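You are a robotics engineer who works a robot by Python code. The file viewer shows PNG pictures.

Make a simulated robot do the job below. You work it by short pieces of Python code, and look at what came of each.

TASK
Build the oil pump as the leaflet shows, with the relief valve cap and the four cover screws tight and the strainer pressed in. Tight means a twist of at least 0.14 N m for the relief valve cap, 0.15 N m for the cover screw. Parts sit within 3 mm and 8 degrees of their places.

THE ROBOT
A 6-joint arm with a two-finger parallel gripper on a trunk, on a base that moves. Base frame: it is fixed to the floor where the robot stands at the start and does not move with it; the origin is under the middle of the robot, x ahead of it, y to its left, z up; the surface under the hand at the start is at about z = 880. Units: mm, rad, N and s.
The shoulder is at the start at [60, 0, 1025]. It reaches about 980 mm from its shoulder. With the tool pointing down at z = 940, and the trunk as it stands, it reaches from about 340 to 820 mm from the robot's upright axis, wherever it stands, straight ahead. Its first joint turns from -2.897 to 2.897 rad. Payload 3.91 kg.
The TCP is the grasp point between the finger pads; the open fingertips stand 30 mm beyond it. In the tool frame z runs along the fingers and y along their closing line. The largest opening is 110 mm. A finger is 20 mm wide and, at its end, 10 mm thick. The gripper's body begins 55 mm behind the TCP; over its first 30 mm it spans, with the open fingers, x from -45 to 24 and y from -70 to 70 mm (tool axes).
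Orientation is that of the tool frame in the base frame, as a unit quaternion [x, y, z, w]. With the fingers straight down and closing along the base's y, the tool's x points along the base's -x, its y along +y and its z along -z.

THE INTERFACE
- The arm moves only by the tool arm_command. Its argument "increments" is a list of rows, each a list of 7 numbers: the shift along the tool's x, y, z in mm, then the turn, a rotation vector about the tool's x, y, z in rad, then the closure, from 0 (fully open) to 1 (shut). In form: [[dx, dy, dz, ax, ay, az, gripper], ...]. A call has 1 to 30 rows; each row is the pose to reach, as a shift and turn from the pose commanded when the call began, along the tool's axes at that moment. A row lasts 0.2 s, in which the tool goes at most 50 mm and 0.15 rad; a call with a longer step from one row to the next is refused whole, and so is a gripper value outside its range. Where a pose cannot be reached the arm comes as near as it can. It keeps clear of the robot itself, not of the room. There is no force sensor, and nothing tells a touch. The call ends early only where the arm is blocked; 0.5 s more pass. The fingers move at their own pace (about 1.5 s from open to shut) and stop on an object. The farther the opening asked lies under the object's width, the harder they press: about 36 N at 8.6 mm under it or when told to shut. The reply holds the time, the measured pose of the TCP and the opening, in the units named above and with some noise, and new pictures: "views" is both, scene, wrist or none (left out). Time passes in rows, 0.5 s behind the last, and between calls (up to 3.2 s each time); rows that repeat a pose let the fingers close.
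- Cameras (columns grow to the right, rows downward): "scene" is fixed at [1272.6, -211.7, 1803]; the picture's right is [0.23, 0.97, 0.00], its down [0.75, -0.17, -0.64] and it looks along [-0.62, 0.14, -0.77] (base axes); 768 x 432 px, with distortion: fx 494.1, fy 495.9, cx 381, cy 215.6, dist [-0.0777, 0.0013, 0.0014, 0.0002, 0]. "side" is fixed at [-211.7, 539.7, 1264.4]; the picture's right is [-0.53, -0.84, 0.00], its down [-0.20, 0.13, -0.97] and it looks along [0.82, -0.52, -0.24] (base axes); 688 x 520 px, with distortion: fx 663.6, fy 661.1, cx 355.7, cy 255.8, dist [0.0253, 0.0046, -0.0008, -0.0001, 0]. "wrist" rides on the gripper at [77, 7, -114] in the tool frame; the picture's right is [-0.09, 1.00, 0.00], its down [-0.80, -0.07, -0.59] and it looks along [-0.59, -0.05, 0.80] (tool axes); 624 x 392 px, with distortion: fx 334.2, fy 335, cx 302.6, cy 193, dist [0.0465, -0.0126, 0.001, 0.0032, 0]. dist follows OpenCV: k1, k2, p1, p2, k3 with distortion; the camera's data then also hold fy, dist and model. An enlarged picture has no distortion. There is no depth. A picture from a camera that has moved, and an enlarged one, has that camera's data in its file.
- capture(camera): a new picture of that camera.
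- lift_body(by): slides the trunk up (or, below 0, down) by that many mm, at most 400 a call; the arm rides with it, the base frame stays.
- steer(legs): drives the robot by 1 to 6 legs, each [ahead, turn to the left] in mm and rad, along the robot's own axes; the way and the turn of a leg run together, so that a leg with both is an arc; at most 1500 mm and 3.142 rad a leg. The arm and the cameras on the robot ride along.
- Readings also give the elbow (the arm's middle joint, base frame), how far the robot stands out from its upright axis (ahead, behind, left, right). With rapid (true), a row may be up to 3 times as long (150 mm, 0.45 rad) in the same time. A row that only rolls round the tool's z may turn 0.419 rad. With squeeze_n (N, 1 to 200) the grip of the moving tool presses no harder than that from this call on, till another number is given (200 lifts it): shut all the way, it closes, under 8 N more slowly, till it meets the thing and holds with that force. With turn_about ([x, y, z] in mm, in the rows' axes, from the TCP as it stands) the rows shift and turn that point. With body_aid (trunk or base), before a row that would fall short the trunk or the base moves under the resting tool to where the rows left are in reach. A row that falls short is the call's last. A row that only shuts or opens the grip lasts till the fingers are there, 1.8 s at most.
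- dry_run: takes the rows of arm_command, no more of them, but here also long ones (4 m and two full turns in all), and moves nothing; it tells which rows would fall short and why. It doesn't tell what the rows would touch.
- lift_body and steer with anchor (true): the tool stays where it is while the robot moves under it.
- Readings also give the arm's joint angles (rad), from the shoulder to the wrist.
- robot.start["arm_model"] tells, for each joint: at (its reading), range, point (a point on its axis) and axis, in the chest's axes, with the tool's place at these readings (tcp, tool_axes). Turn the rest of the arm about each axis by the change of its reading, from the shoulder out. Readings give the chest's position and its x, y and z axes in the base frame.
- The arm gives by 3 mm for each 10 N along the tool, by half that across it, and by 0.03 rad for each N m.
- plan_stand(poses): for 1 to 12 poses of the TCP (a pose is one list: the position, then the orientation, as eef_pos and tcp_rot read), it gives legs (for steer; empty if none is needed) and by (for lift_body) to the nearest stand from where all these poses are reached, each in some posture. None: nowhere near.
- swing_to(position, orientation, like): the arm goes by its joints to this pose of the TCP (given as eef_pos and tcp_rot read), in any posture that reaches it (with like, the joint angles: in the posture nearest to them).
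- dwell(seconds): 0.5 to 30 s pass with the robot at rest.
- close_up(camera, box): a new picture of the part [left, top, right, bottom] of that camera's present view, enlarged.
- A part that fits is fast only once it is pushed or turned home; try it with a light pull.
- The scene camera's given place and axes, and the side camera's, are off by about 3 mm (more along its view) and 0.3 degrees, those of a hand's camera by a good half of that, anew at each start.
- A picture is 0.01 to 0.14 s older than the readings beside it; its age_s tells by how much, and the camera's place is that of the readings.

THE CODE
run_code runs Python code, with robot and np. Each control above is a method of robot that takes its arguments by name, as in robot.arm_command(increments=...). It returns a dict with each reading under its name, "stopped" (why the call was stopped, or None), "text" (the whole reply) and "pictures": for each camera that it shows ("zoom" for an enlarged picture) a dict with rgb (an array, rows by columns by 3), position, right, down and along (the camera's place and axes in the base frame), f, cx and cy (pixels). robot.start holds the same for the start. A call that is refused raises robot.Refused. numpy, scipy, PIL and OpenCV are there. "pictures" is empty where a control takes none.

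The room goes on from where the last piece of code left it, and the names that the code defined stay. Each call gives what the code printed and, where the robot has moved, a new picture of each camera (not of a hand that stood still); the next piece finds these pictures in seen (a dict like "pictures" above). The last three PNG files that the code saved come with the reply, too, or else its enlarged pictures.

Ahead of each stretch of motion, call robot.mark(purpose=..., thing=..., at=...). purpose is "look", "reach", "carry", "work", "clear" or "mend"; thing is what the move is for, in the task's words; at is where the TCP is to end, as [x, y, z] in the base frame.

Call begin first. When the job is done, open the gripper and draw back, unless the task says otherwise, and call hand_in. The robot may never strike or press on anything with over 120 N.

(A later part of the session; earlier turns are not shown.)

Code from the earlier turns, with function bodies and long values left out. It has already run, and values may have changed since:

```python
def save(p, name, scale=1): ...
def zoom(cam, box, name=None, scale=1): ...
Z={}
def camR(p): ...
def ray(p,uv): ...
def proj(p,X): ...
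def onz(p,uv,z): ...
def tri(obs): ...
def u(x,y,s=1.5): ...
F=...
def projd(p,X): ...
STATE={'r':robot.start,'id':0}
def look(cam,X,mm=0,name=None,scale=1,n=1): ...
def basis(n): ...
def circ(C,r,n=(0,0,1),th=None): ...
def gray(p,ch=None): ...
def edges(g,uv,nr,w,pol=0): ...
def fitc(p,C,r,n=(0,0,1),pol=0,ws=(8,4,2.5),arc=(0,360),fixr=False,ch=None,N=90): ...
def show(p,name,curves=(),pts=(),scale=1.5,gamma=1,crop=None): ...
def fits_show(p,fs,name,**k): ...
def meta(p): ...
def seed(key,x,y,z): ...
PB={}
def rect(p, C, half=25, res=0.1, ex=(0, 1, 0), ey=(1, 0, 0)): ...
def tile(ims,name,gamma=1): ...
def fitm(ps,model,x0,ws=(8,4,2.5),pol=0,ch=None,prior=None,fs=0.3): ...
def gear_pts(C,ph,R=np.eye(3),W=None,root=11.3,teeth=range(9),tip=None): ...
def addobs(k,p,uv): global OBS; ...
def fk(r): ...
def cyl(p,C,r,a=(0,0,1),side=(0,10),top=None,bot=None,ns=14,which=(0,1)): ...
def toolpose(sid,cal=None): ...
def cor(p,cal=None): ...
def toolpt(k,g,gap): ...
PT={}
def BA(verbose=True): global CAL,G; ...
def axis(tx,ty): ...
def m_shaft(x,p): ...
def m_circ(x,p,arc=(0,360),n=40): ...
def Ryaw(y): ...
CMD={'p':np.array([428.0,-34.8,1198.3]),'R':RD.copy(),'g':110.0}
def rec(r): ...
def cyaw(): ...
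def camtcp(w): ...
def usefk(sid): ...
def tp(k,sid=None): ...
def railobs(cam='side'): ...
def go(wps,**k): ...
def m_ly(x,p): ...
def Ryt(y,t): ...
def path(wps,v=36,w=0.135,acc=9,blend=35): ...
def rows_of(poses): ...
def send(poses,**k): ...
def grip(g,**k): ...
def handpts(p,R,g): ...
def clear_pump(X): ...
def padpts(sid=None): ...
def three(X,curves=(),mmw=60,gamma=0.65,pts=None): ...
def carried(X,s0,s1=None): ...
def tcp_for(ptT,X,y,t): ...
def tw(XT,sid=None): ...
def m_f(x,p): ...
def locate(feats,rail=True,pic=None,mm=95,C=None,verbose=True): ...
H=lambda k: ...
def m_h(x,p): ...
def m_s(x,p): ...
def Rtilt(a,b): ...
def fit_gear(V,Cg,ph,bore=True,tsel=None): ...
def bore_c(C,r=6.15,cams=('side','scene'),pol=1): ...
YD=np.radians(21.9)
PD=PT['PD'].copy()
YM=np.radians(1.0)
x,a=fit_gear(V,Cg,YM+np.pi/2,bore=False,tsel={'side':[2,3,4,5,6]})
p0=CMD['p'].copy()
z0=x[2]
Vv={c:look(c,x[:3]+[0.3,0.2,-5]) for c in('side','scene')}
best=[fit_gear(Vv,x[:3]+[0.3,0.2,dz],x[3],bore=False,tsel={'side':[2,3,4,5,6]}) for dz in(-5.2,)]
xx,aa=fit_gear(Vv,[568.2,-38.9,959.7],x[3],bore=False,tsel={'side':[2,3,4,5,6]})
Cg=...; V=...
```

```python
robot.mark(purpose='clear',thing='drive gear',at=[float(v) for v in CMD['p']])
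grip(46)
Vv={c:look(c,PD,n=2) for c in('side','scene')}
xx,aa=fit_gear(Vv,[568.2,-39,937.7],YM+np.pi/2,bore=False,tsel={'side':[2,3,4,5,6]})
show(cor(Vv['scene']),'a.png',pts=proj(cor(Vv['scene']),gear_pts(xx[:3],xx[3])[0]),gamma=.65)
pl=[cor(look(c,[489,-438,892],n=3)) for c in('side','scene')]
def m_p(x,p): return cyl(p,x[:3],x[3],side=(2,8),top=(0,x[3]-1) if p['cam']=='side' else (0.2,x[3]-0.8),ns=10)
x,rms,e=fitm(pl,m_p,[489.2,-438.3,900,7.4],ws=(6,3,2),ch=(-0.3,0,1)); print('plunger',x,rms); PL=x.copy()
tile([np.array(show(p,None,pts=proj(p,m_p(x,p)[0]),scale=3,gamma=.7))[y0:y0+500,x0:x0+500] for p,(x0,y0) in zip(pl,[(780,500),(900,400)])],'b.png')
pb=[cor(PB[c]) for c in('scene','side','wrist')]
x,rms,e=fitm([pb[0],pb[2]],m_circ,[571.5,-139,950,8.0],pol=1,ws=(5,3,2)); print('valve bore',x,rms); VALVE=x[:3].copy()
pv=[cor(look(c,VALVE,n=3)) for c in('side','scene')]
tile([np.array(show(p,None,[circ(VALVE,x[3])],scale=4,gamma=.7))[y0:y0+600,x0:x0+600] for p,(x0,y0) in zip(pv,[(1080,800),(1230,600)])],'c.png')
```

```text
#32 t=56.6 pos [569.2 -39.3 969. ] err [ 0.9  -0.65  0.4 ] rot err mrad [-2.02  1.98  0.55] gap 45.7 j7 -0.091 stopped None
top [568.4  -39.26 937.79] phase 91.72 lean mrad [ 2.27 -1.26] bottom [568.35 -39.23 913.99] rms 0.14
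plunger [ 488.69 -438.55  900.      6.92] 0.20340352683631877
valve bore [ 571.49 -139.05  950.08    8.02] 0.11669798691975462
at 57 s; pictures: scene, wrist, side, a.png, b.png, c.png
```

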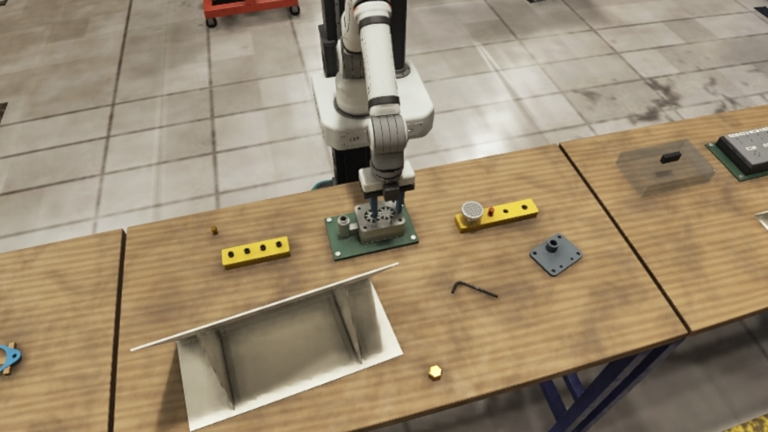

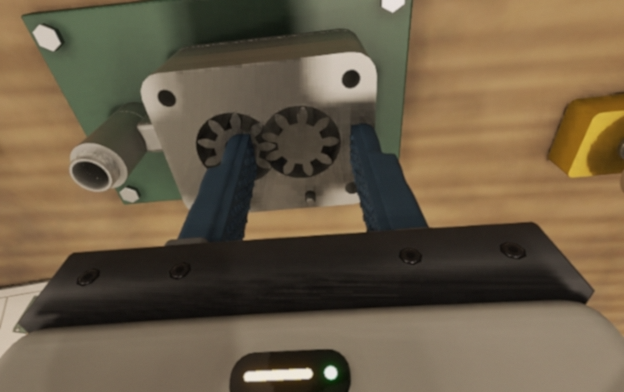

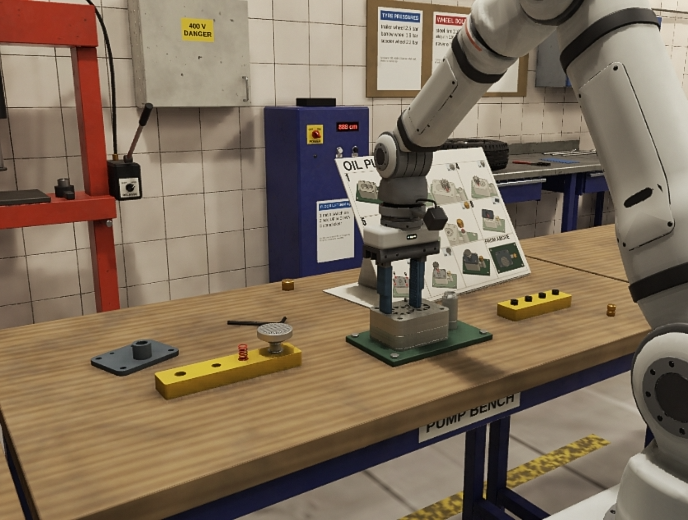

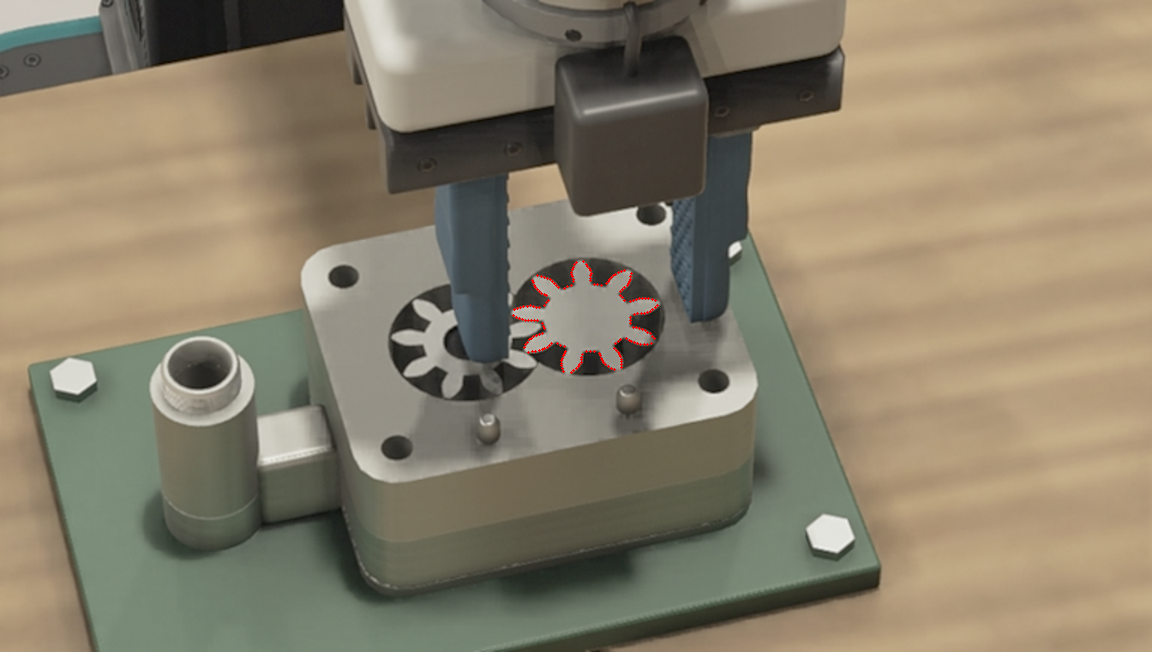

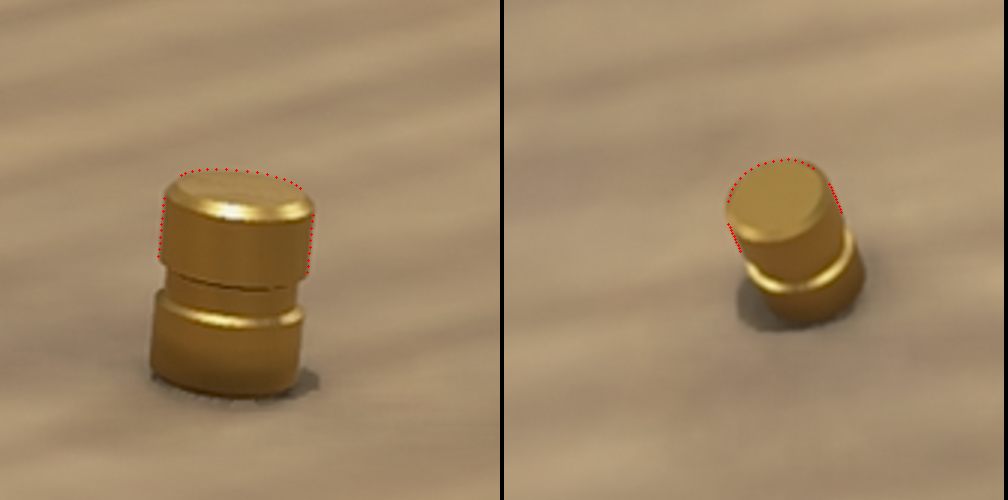

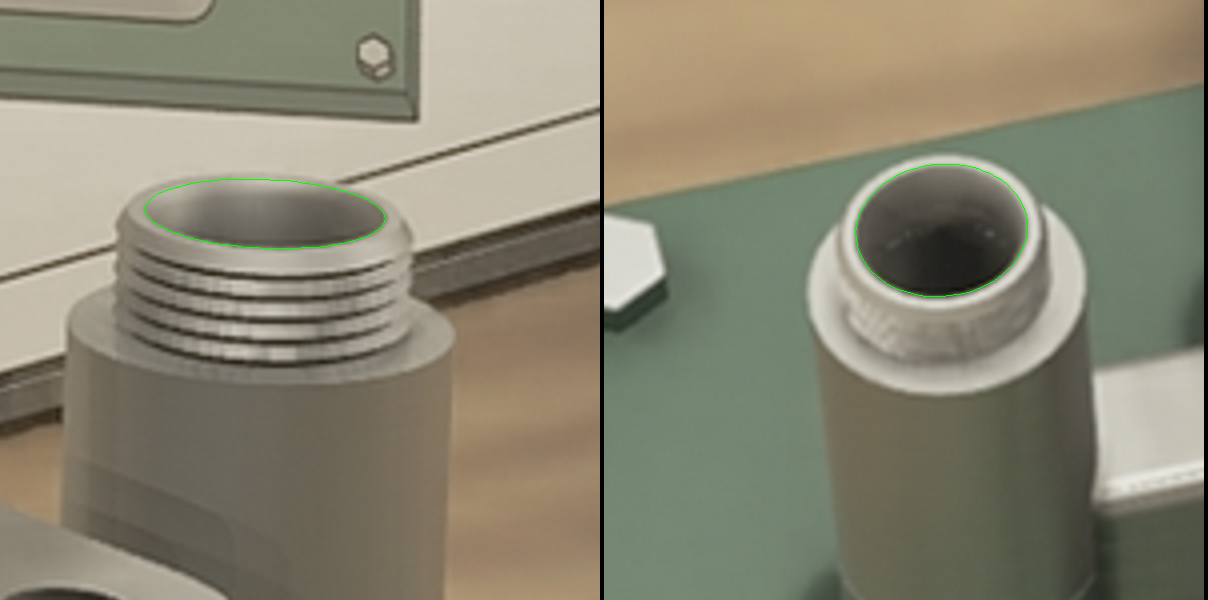

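```python
GP=np.r_[PL[:2],921.3]
robot.mark(purpose='reach',thing='relief valve plunger',at=[float(v) for v in GP])
go([(np.r_[CMD['p'][:2]+[-1,-4],1004],YM,46,24),([545,-170,1002],0,36),(GP+[2,10,55],0,28),(GP+[0,0,18],0,28,14),(GP+[-0.6,0,-0.3],0,28,6)],blend=28)
locate([])
V=three(PL[:3],[circ(PL[:3],5.9),circ(PL[:3]-[0,0,19],6.9)],mmw=50)
print('plunger in tool',(PL[:3]-toolpose(STATE['id'])[0])@toolpose(STATE['id'])[1])
```

```text
#33 t=61.3 pos [ 488.7 -439.   921.9] err [ 0.61 -0.45  0.9 ] rot err mrad [4. 6. 0.] gap 28.6 j7 -0.798 stopped None
   fk [ 488.24 -438.41  922.42] fk-cmd [0.15 0.14 1.42]
locate n=4 cost 1.4 pos [ 488.81 -438.11  922.17] pos-cmd [0.72 0.44 1.17] rot-cmd [ 4.88  2.68 -0.42]
plunger in tool [ 0.06 -0.55 22.17]
at 61 s; pictures: scene, wrist, side, a.png, b.png, c.png
```

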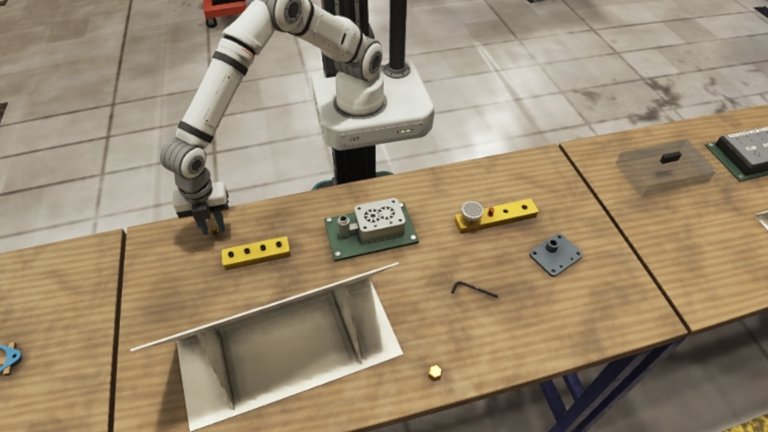

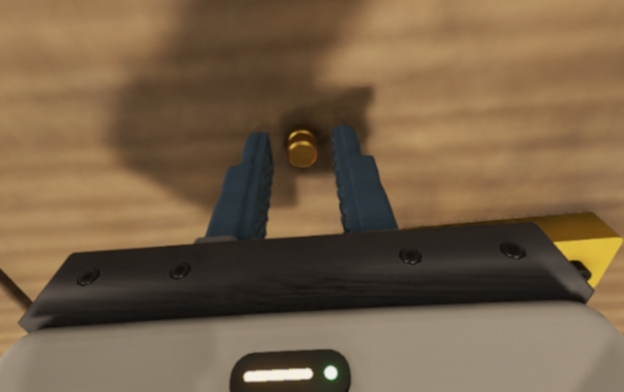

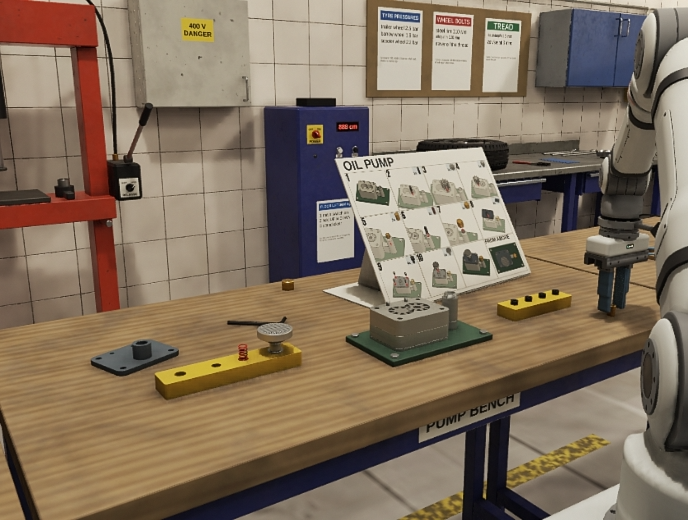

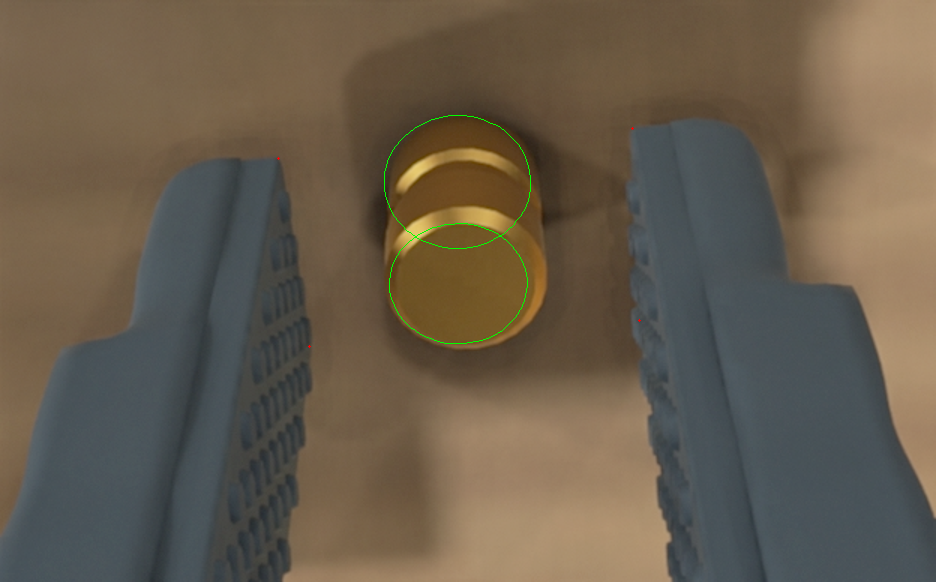

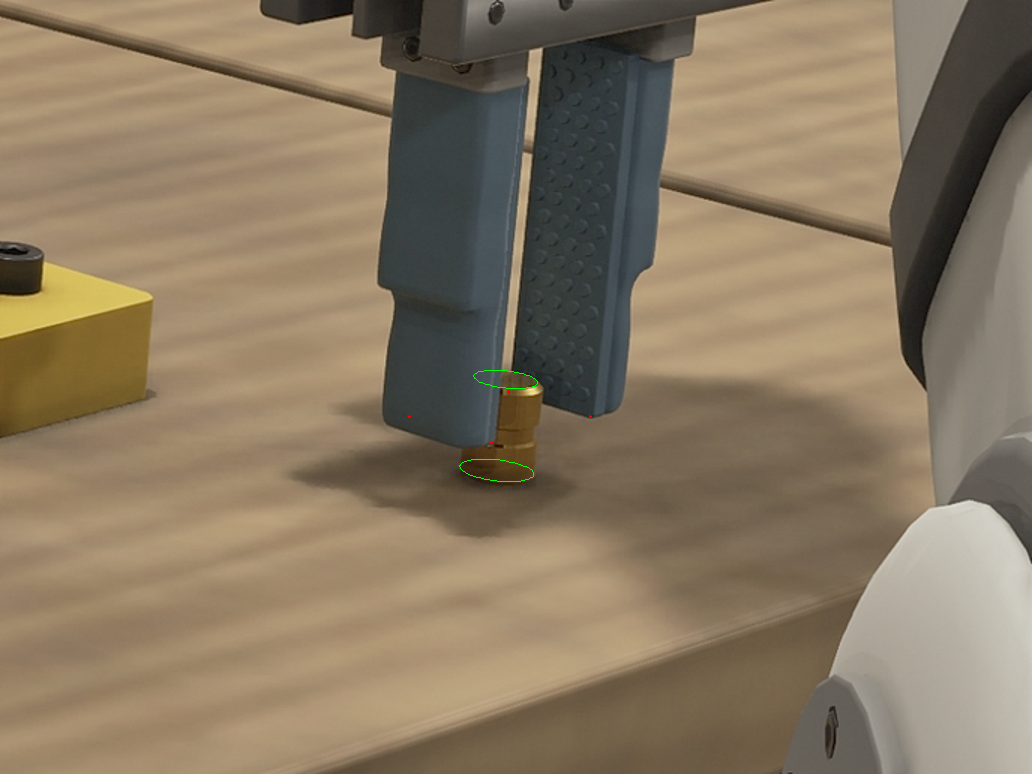

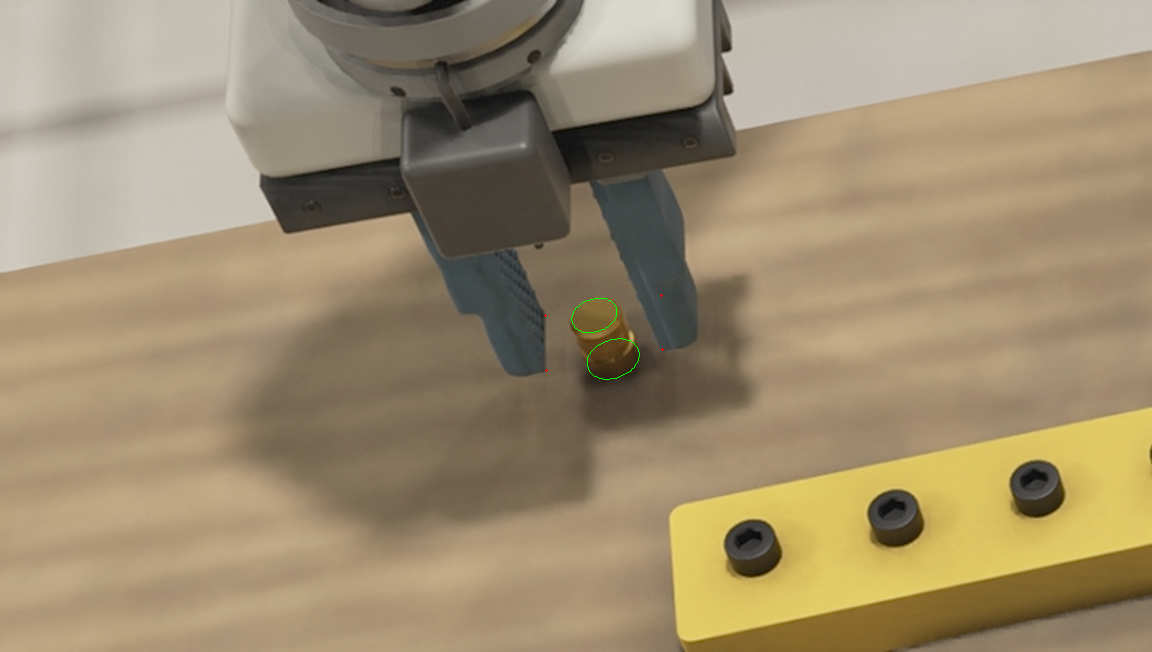

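```python
p1=CMD['p']+[0,0,-0.9]
send([(p1,CMD['R'],28,0.,0.),(p1,CMD['R'],0,0.,0.)]); SG=STATE['id']
if STATE['r']['finger_gap']>15: grip(0); SG=STATE['id']
locate([]); t,R=toolpose(SG); zT=t[2]-900; print(zT)
robot.mark(purpose='carry',thing='relief valve plunger',at=[571.5,-139.0,981])
go([(p1+[2,6,45],0,0,18),([540,-250,1012],0,0,30),([VALVE[0]-1.5,VALVE[1]-3,1012],0,0,24),([VALVE[0]-0.6,VALVE[1]-0.2,950+2.5+20+zT-0.4],0,0,7)],blend=25)
locate([H('A'),H('D'),(PT['PI'],19.6,(170,370),1)],C=[568,-115,940],mm=110)
Cp=tw([0,0,zT])
V=three(Cp-[0,0,15],[circ(Cp,5.9),circ(Cp-[0,0,19],6.9),circ(VALVE,8.0)],mmw=50); print(Cp,VALVE)
```

```text
#34 t=62.1 pos [ 489.4 -438.   920.3] err [1.31 0.55 0.2 ] rot err mrad [4. 4. 0.] gap 12.8 j7 -0.799 stopped None
locate n=4 cost 0.4 pos [ 488.98 -438.65  921.05] pos-cmd [ 0.89 -0.1   0.95] rot-cmd [ 3.84  1.25 -0.04]
21.05485316529075
#35 t=66.3 pos [ 570.3 -139.7  993.4] err [-0.59 -0.45  0.25] rot err mrad [4. 6. 0.] gap 12.8 j7 -0.271 stopped None
   fk [ 571.05 -140.29  993.81] fk-cmd [ 0.16 -1.04  0.66]
  w [-0.39 -0.98  0.  ] 3.92 0.05
  w [-0.54 -0.96  0.  ] 3.88 0.05
  w [-0.48 -0.97  0.  ] 19.6 0.14
locate n=7 cost 2.3 pos [ 571.41 -139.41  994.14] pos-cmd [ 0.52 -0.16  0.99] rot-cmd [3.37 3.27 0.25]
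[ 571.34 -139.34  973.09] [ 571.49 -139.05  950.08]
at 66 s; pictures: scene, wrist, side, a.png, b.png, c.png
```

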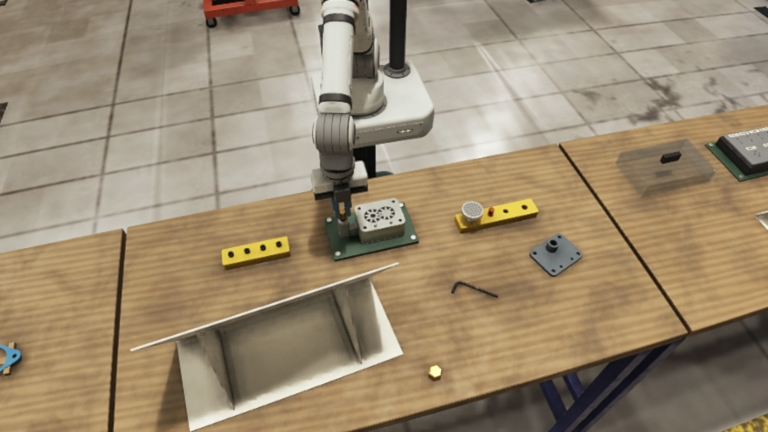

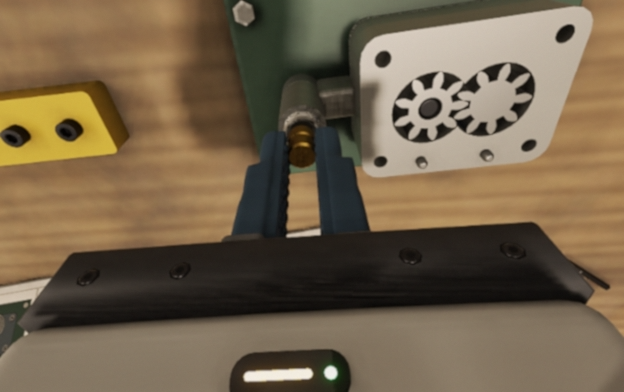

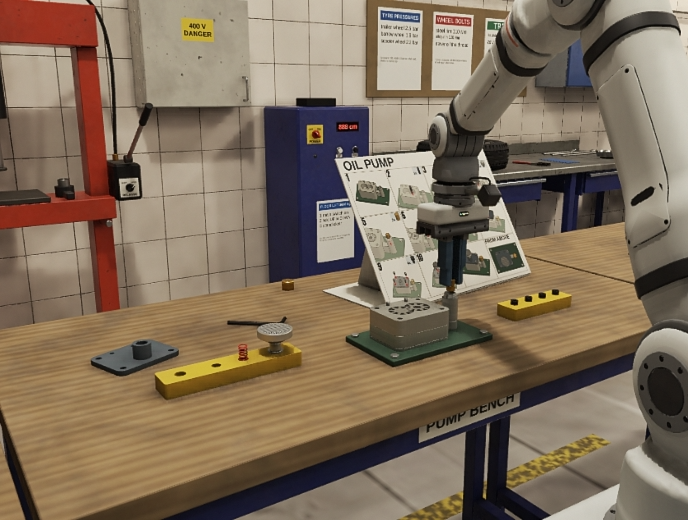

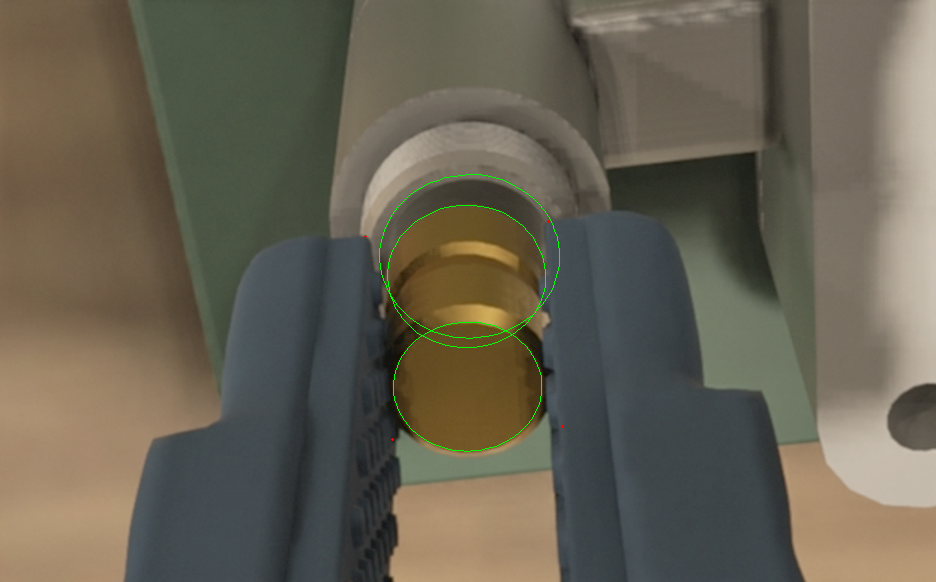

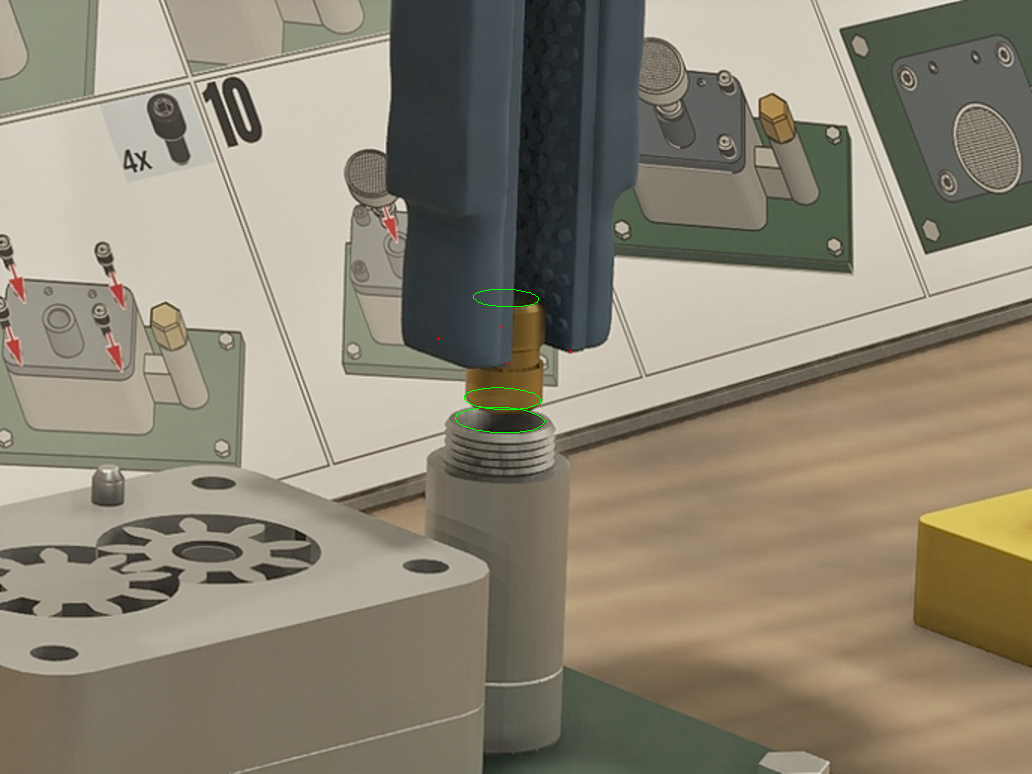

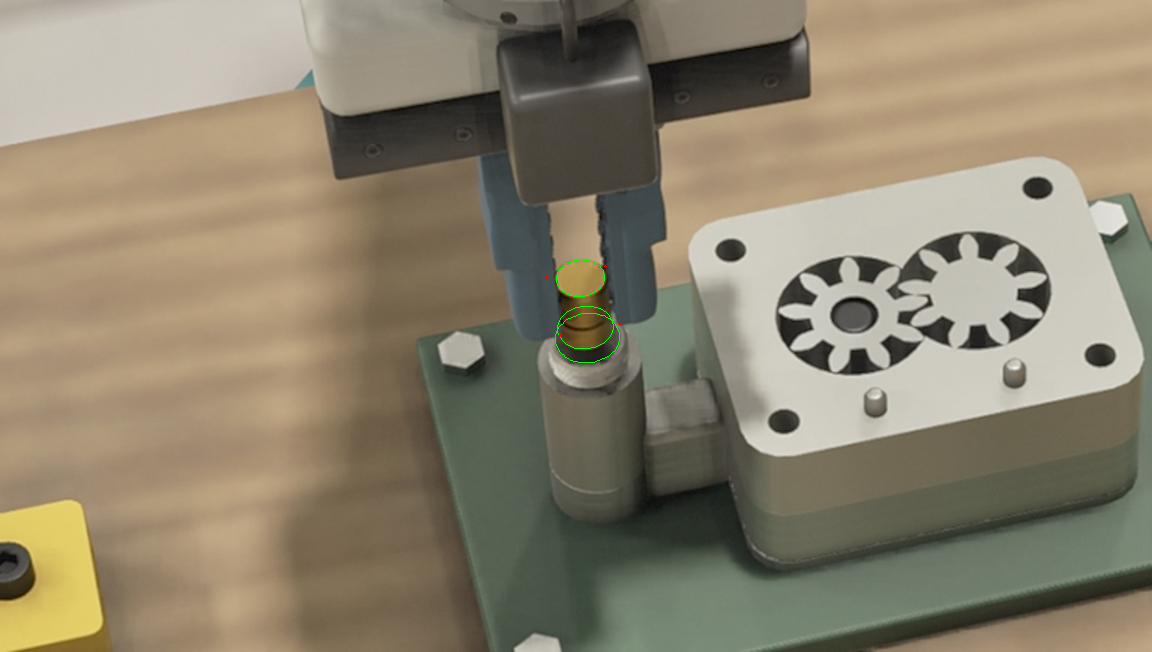

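```python
go([(np.r_[CMD['p'][:2]+[0.2,0.25],980.2],0,0,3.5)])
pos=locate([H('A'),H('D'),(PT['PI'],19.6,(170,370),1)],C=[568,-115,940],mm=110,verbose=False)
Cp=tw([0,0,zT]); pq=cor(look('scene',Cp)); f=fitc(pq,Cp,5.9,pol=-1,arc=(110,250),fixr=True); print('top offset',f['C']-Cp)
if pos[2]<982.2 and np.linalg.norm(f['C']-Cp)<1:
    robot.mark(purpose='clear',thing='relief valve plunger',at=[float(v) for v in CMD['p']])
    grip(26)
V=three(VALVE,[circ(VALVE,8.0)],mmw=50)
```

```text
#36 t=67.7 pos [ 570.7 -138.1  980.8] err [-0.39  0.9   0.6 ] rot err mrad [6. 4. 0.] gap 12.8 j7 -0.272 stopped None
   fk [ 570.94 -139.46  980.19] fk-cmd [-0.15 -0.46 -0.01]
locate n=7 cost 3.9 pos [ 571.43 -139.46  980.98] pos-cmd [ 0.34 -0.46  0.78] rot-cmd [ 5.85  3.03 -0.33]
top offset [-1.07  1.09  0.  ]
at 68 s; pictures: scene, wrist, side, a.png, b.png, c.png
```

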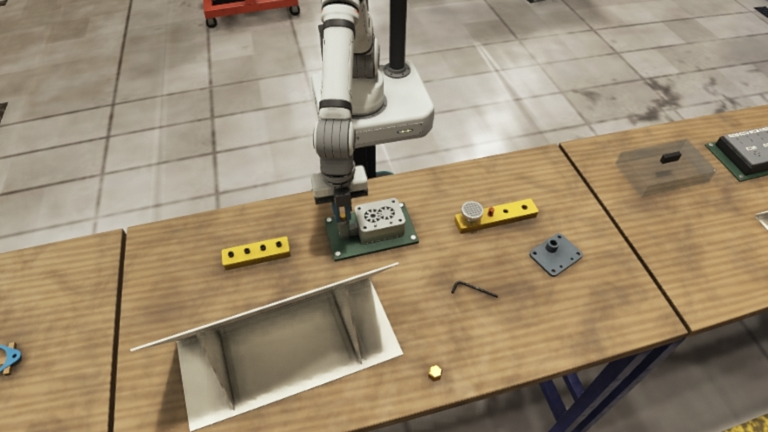

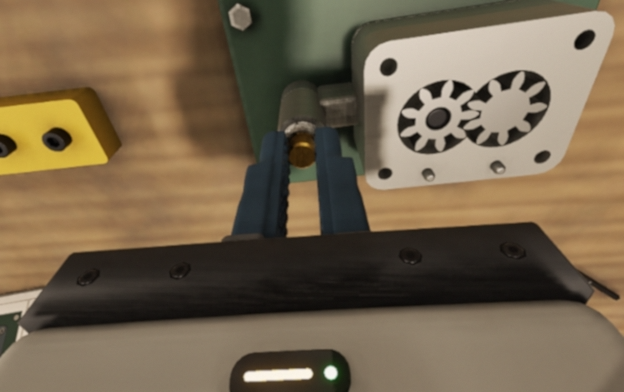

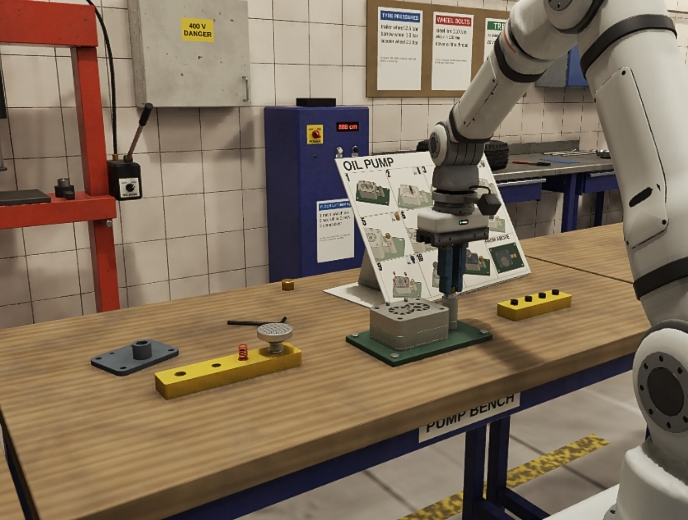

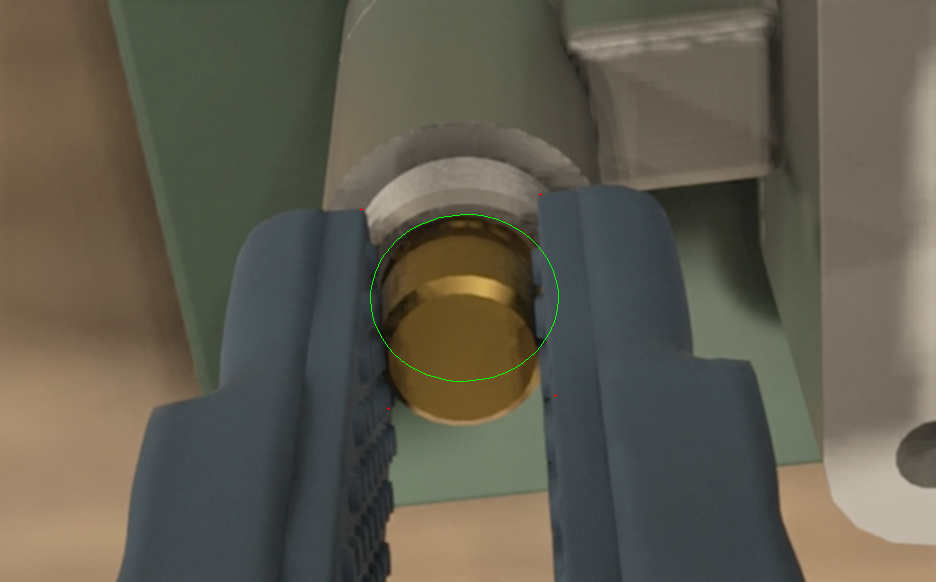

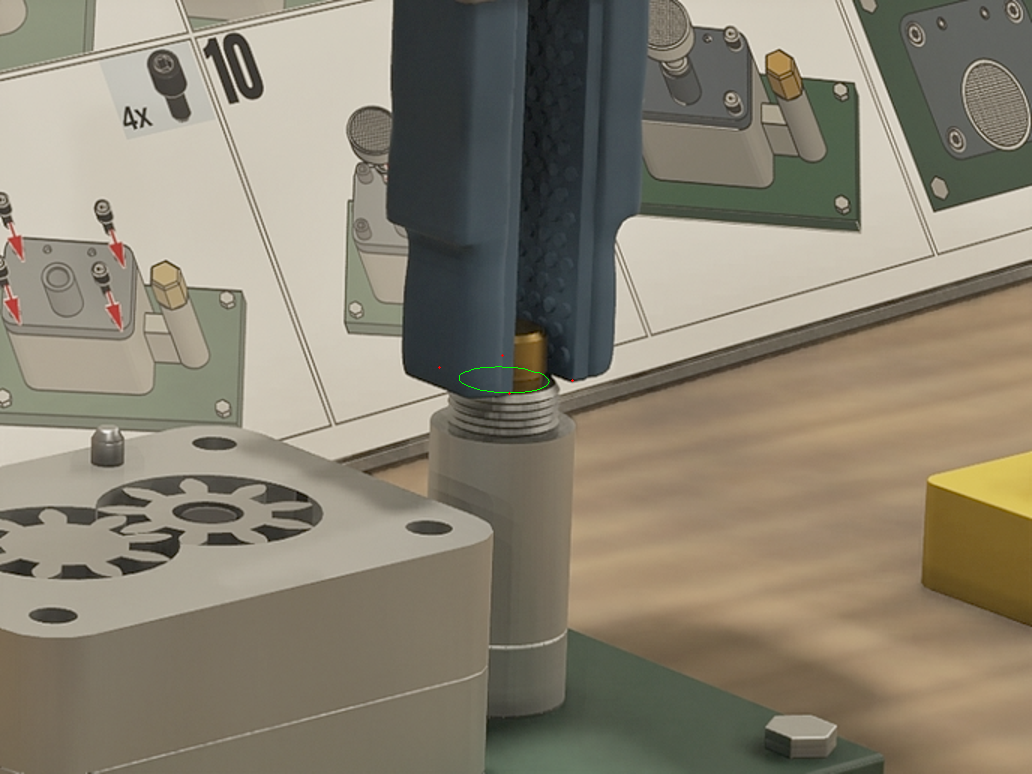

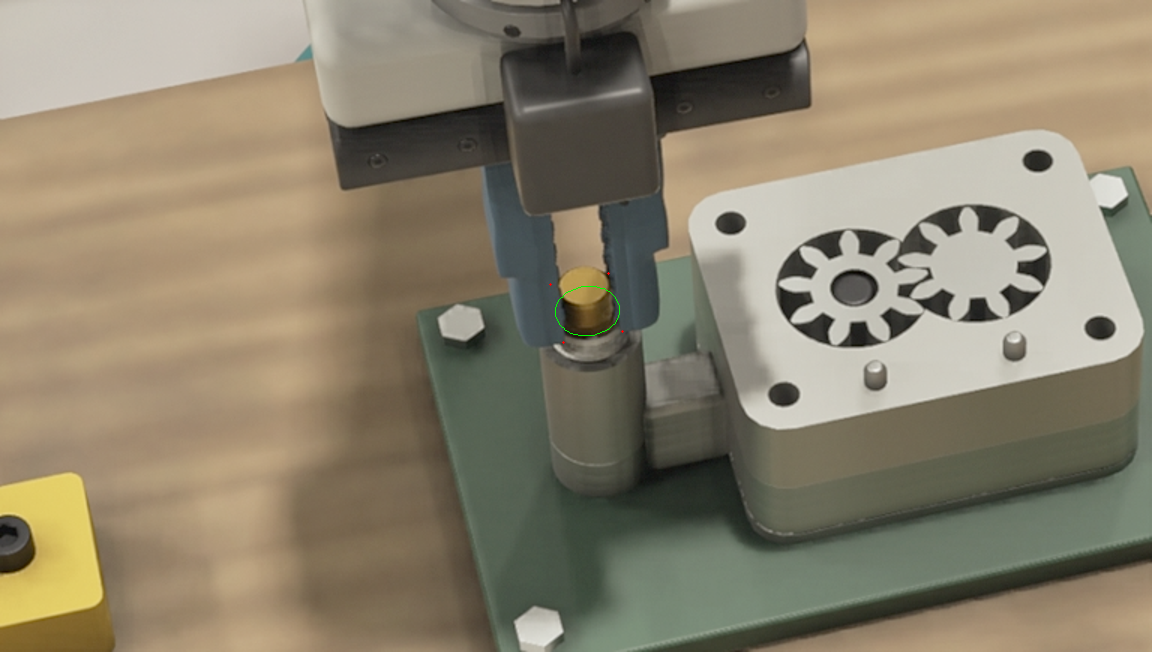

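```python
robot.mark(purpose='clear',thing='relief valve plunger',at=[float(v) for v in CMD['p']])
grip(26)
pw=cor(look('wrist',VALVE,40,n=2)); pc=cor(look('scene',VALVE,n=2))
tile([np.array(show(pw,None,scale=1.3,gamma=.55)),np.array(show(pc,None,scale=3,gamma=.55))[400:900,900:1400]],'a.png')
sp=[cor(look(c,[600,208,912],n=3)) for c in('side','scene')]
S0=tri([(cor(dict(Z[a],cam={'c':'scene','s':'side'}[a[0]],sid=0)),u(x,y)) for a,x,y in F['spring']])[0]; print(S0)
tile([np.array(show(p,None,[circ(S0,5.9),circ(S0-[0,0,19],5.9)],scale=3,gamma=.7))[y0:y0+600,x0:x0+500] for p,(x0,y0) in zip(sp,[(780,450),(900,350)])],'b.png')
```

```text
#37 t=68.5 pos [ 570.9 -137.9  980.5] err [-0.19  1.1   0.3 ] rot err mrad [-4.  4.  2.] gap 26.5 j7 -0.262 stopped None
[600.08 207.82 921.85]
at 69 s; pictures: scene, wrist, side, a.png, b.png
```

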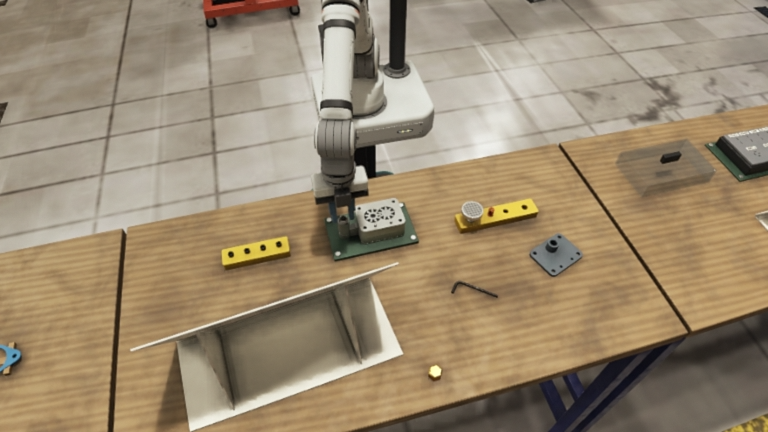

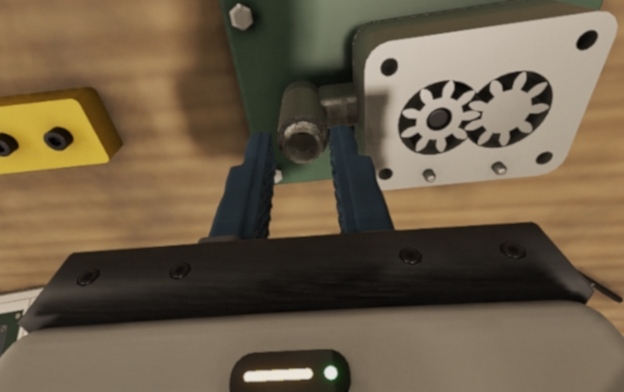

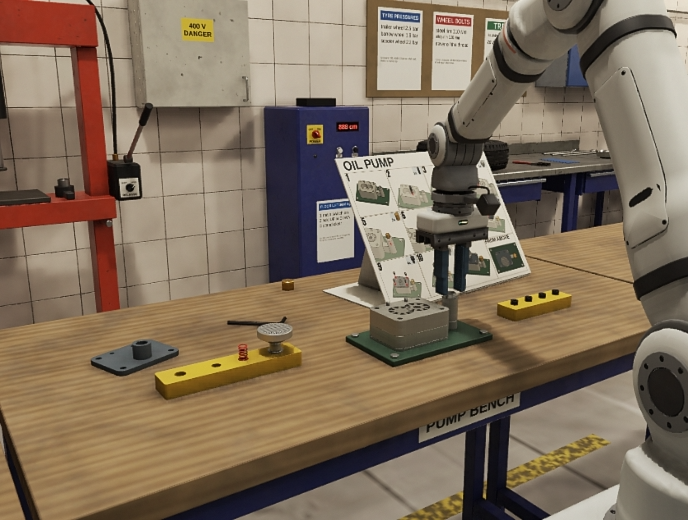

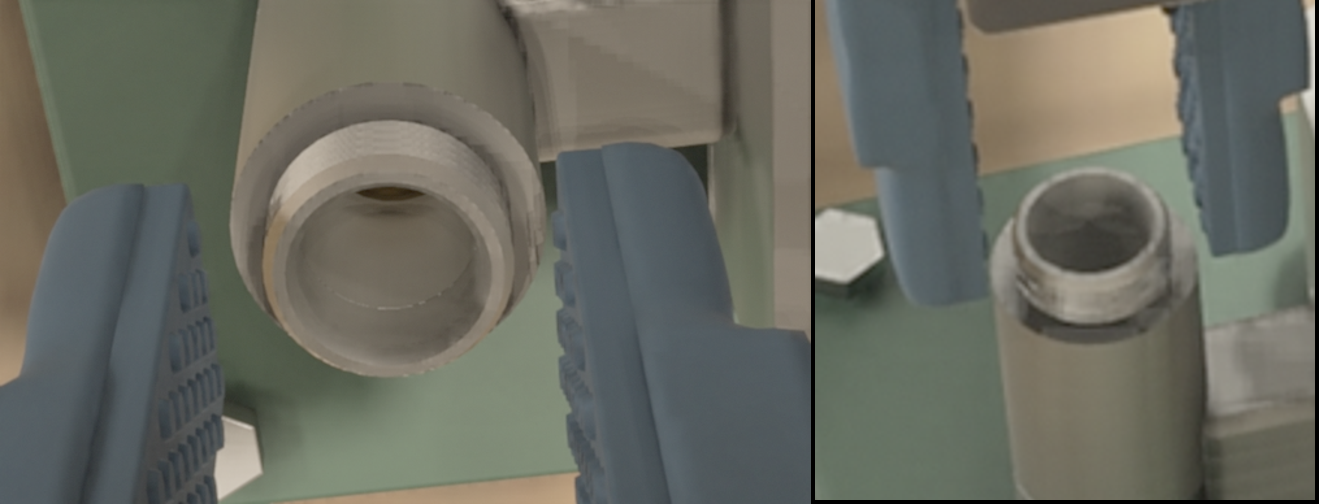

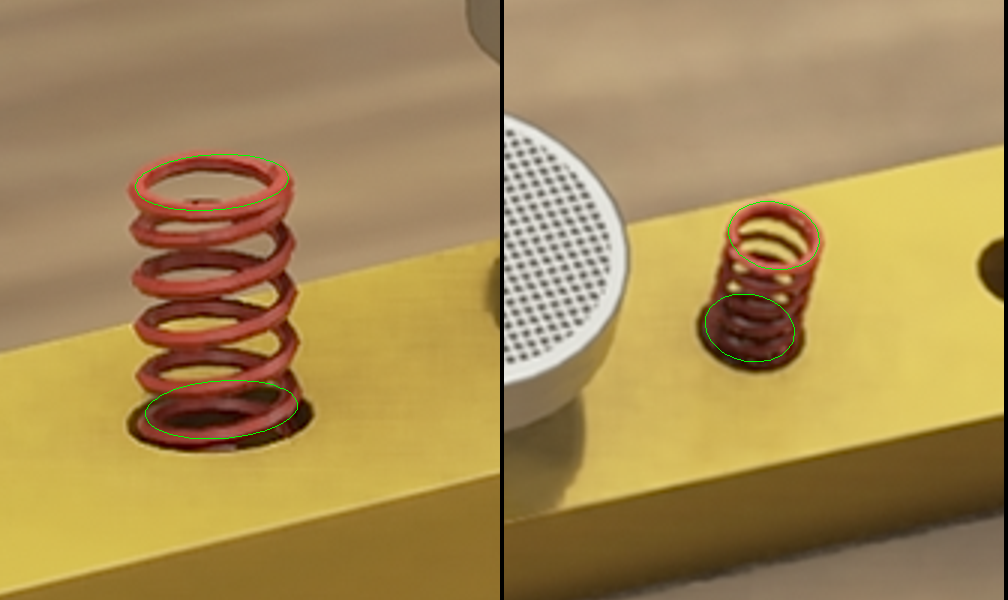

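```python
SP=np.array([600.1,207.85,922.4]); GS=SP+[0,0,20]
robot.mark(purpose='reach',thing='relief valve spring',at=[float(v) for v in GS])
go([(np.r_[CMD['p'][:2]+[0,4],1003],0,26,20),(GS+[-1,-3,58],0,21),(GS+[-0.6,0,32],0,21,14),(GS+[-0.6,0,-0.5],0,21,8)],blend=22)
locate([])
V=three(SP,[circ(SP,5.9),circ(SP-[0,0,19],5.9)],mmw=50)
print('spring in tool',(SP-toolpose(STATE['id'])[0])@toolpose(STATE['id'])[1])
```

```text
#38 t=72.6 pos [600.1 206.6 941.3] err [ 0.6  -1.25 -0.6 ] rot err mrad [ 0.  0. -4.] gap 21.7 j7 0.368 stopped None
   fk [600.44 207.56 942.41] fk-cmd [ 0.94 -0.29  0.51]
locate n=4 cost 0.6 pos [600.57 207.44 943.  ] pos-cmd [ 1.07 -0.41  1.1 ] rot-cmd [ 0.16  0.78 -1.14]
spring in tool [ 0.46  0.41 20.6 ]
at 73 s; pictures: scene, wrist, side, a.png, b.png, c.png
```

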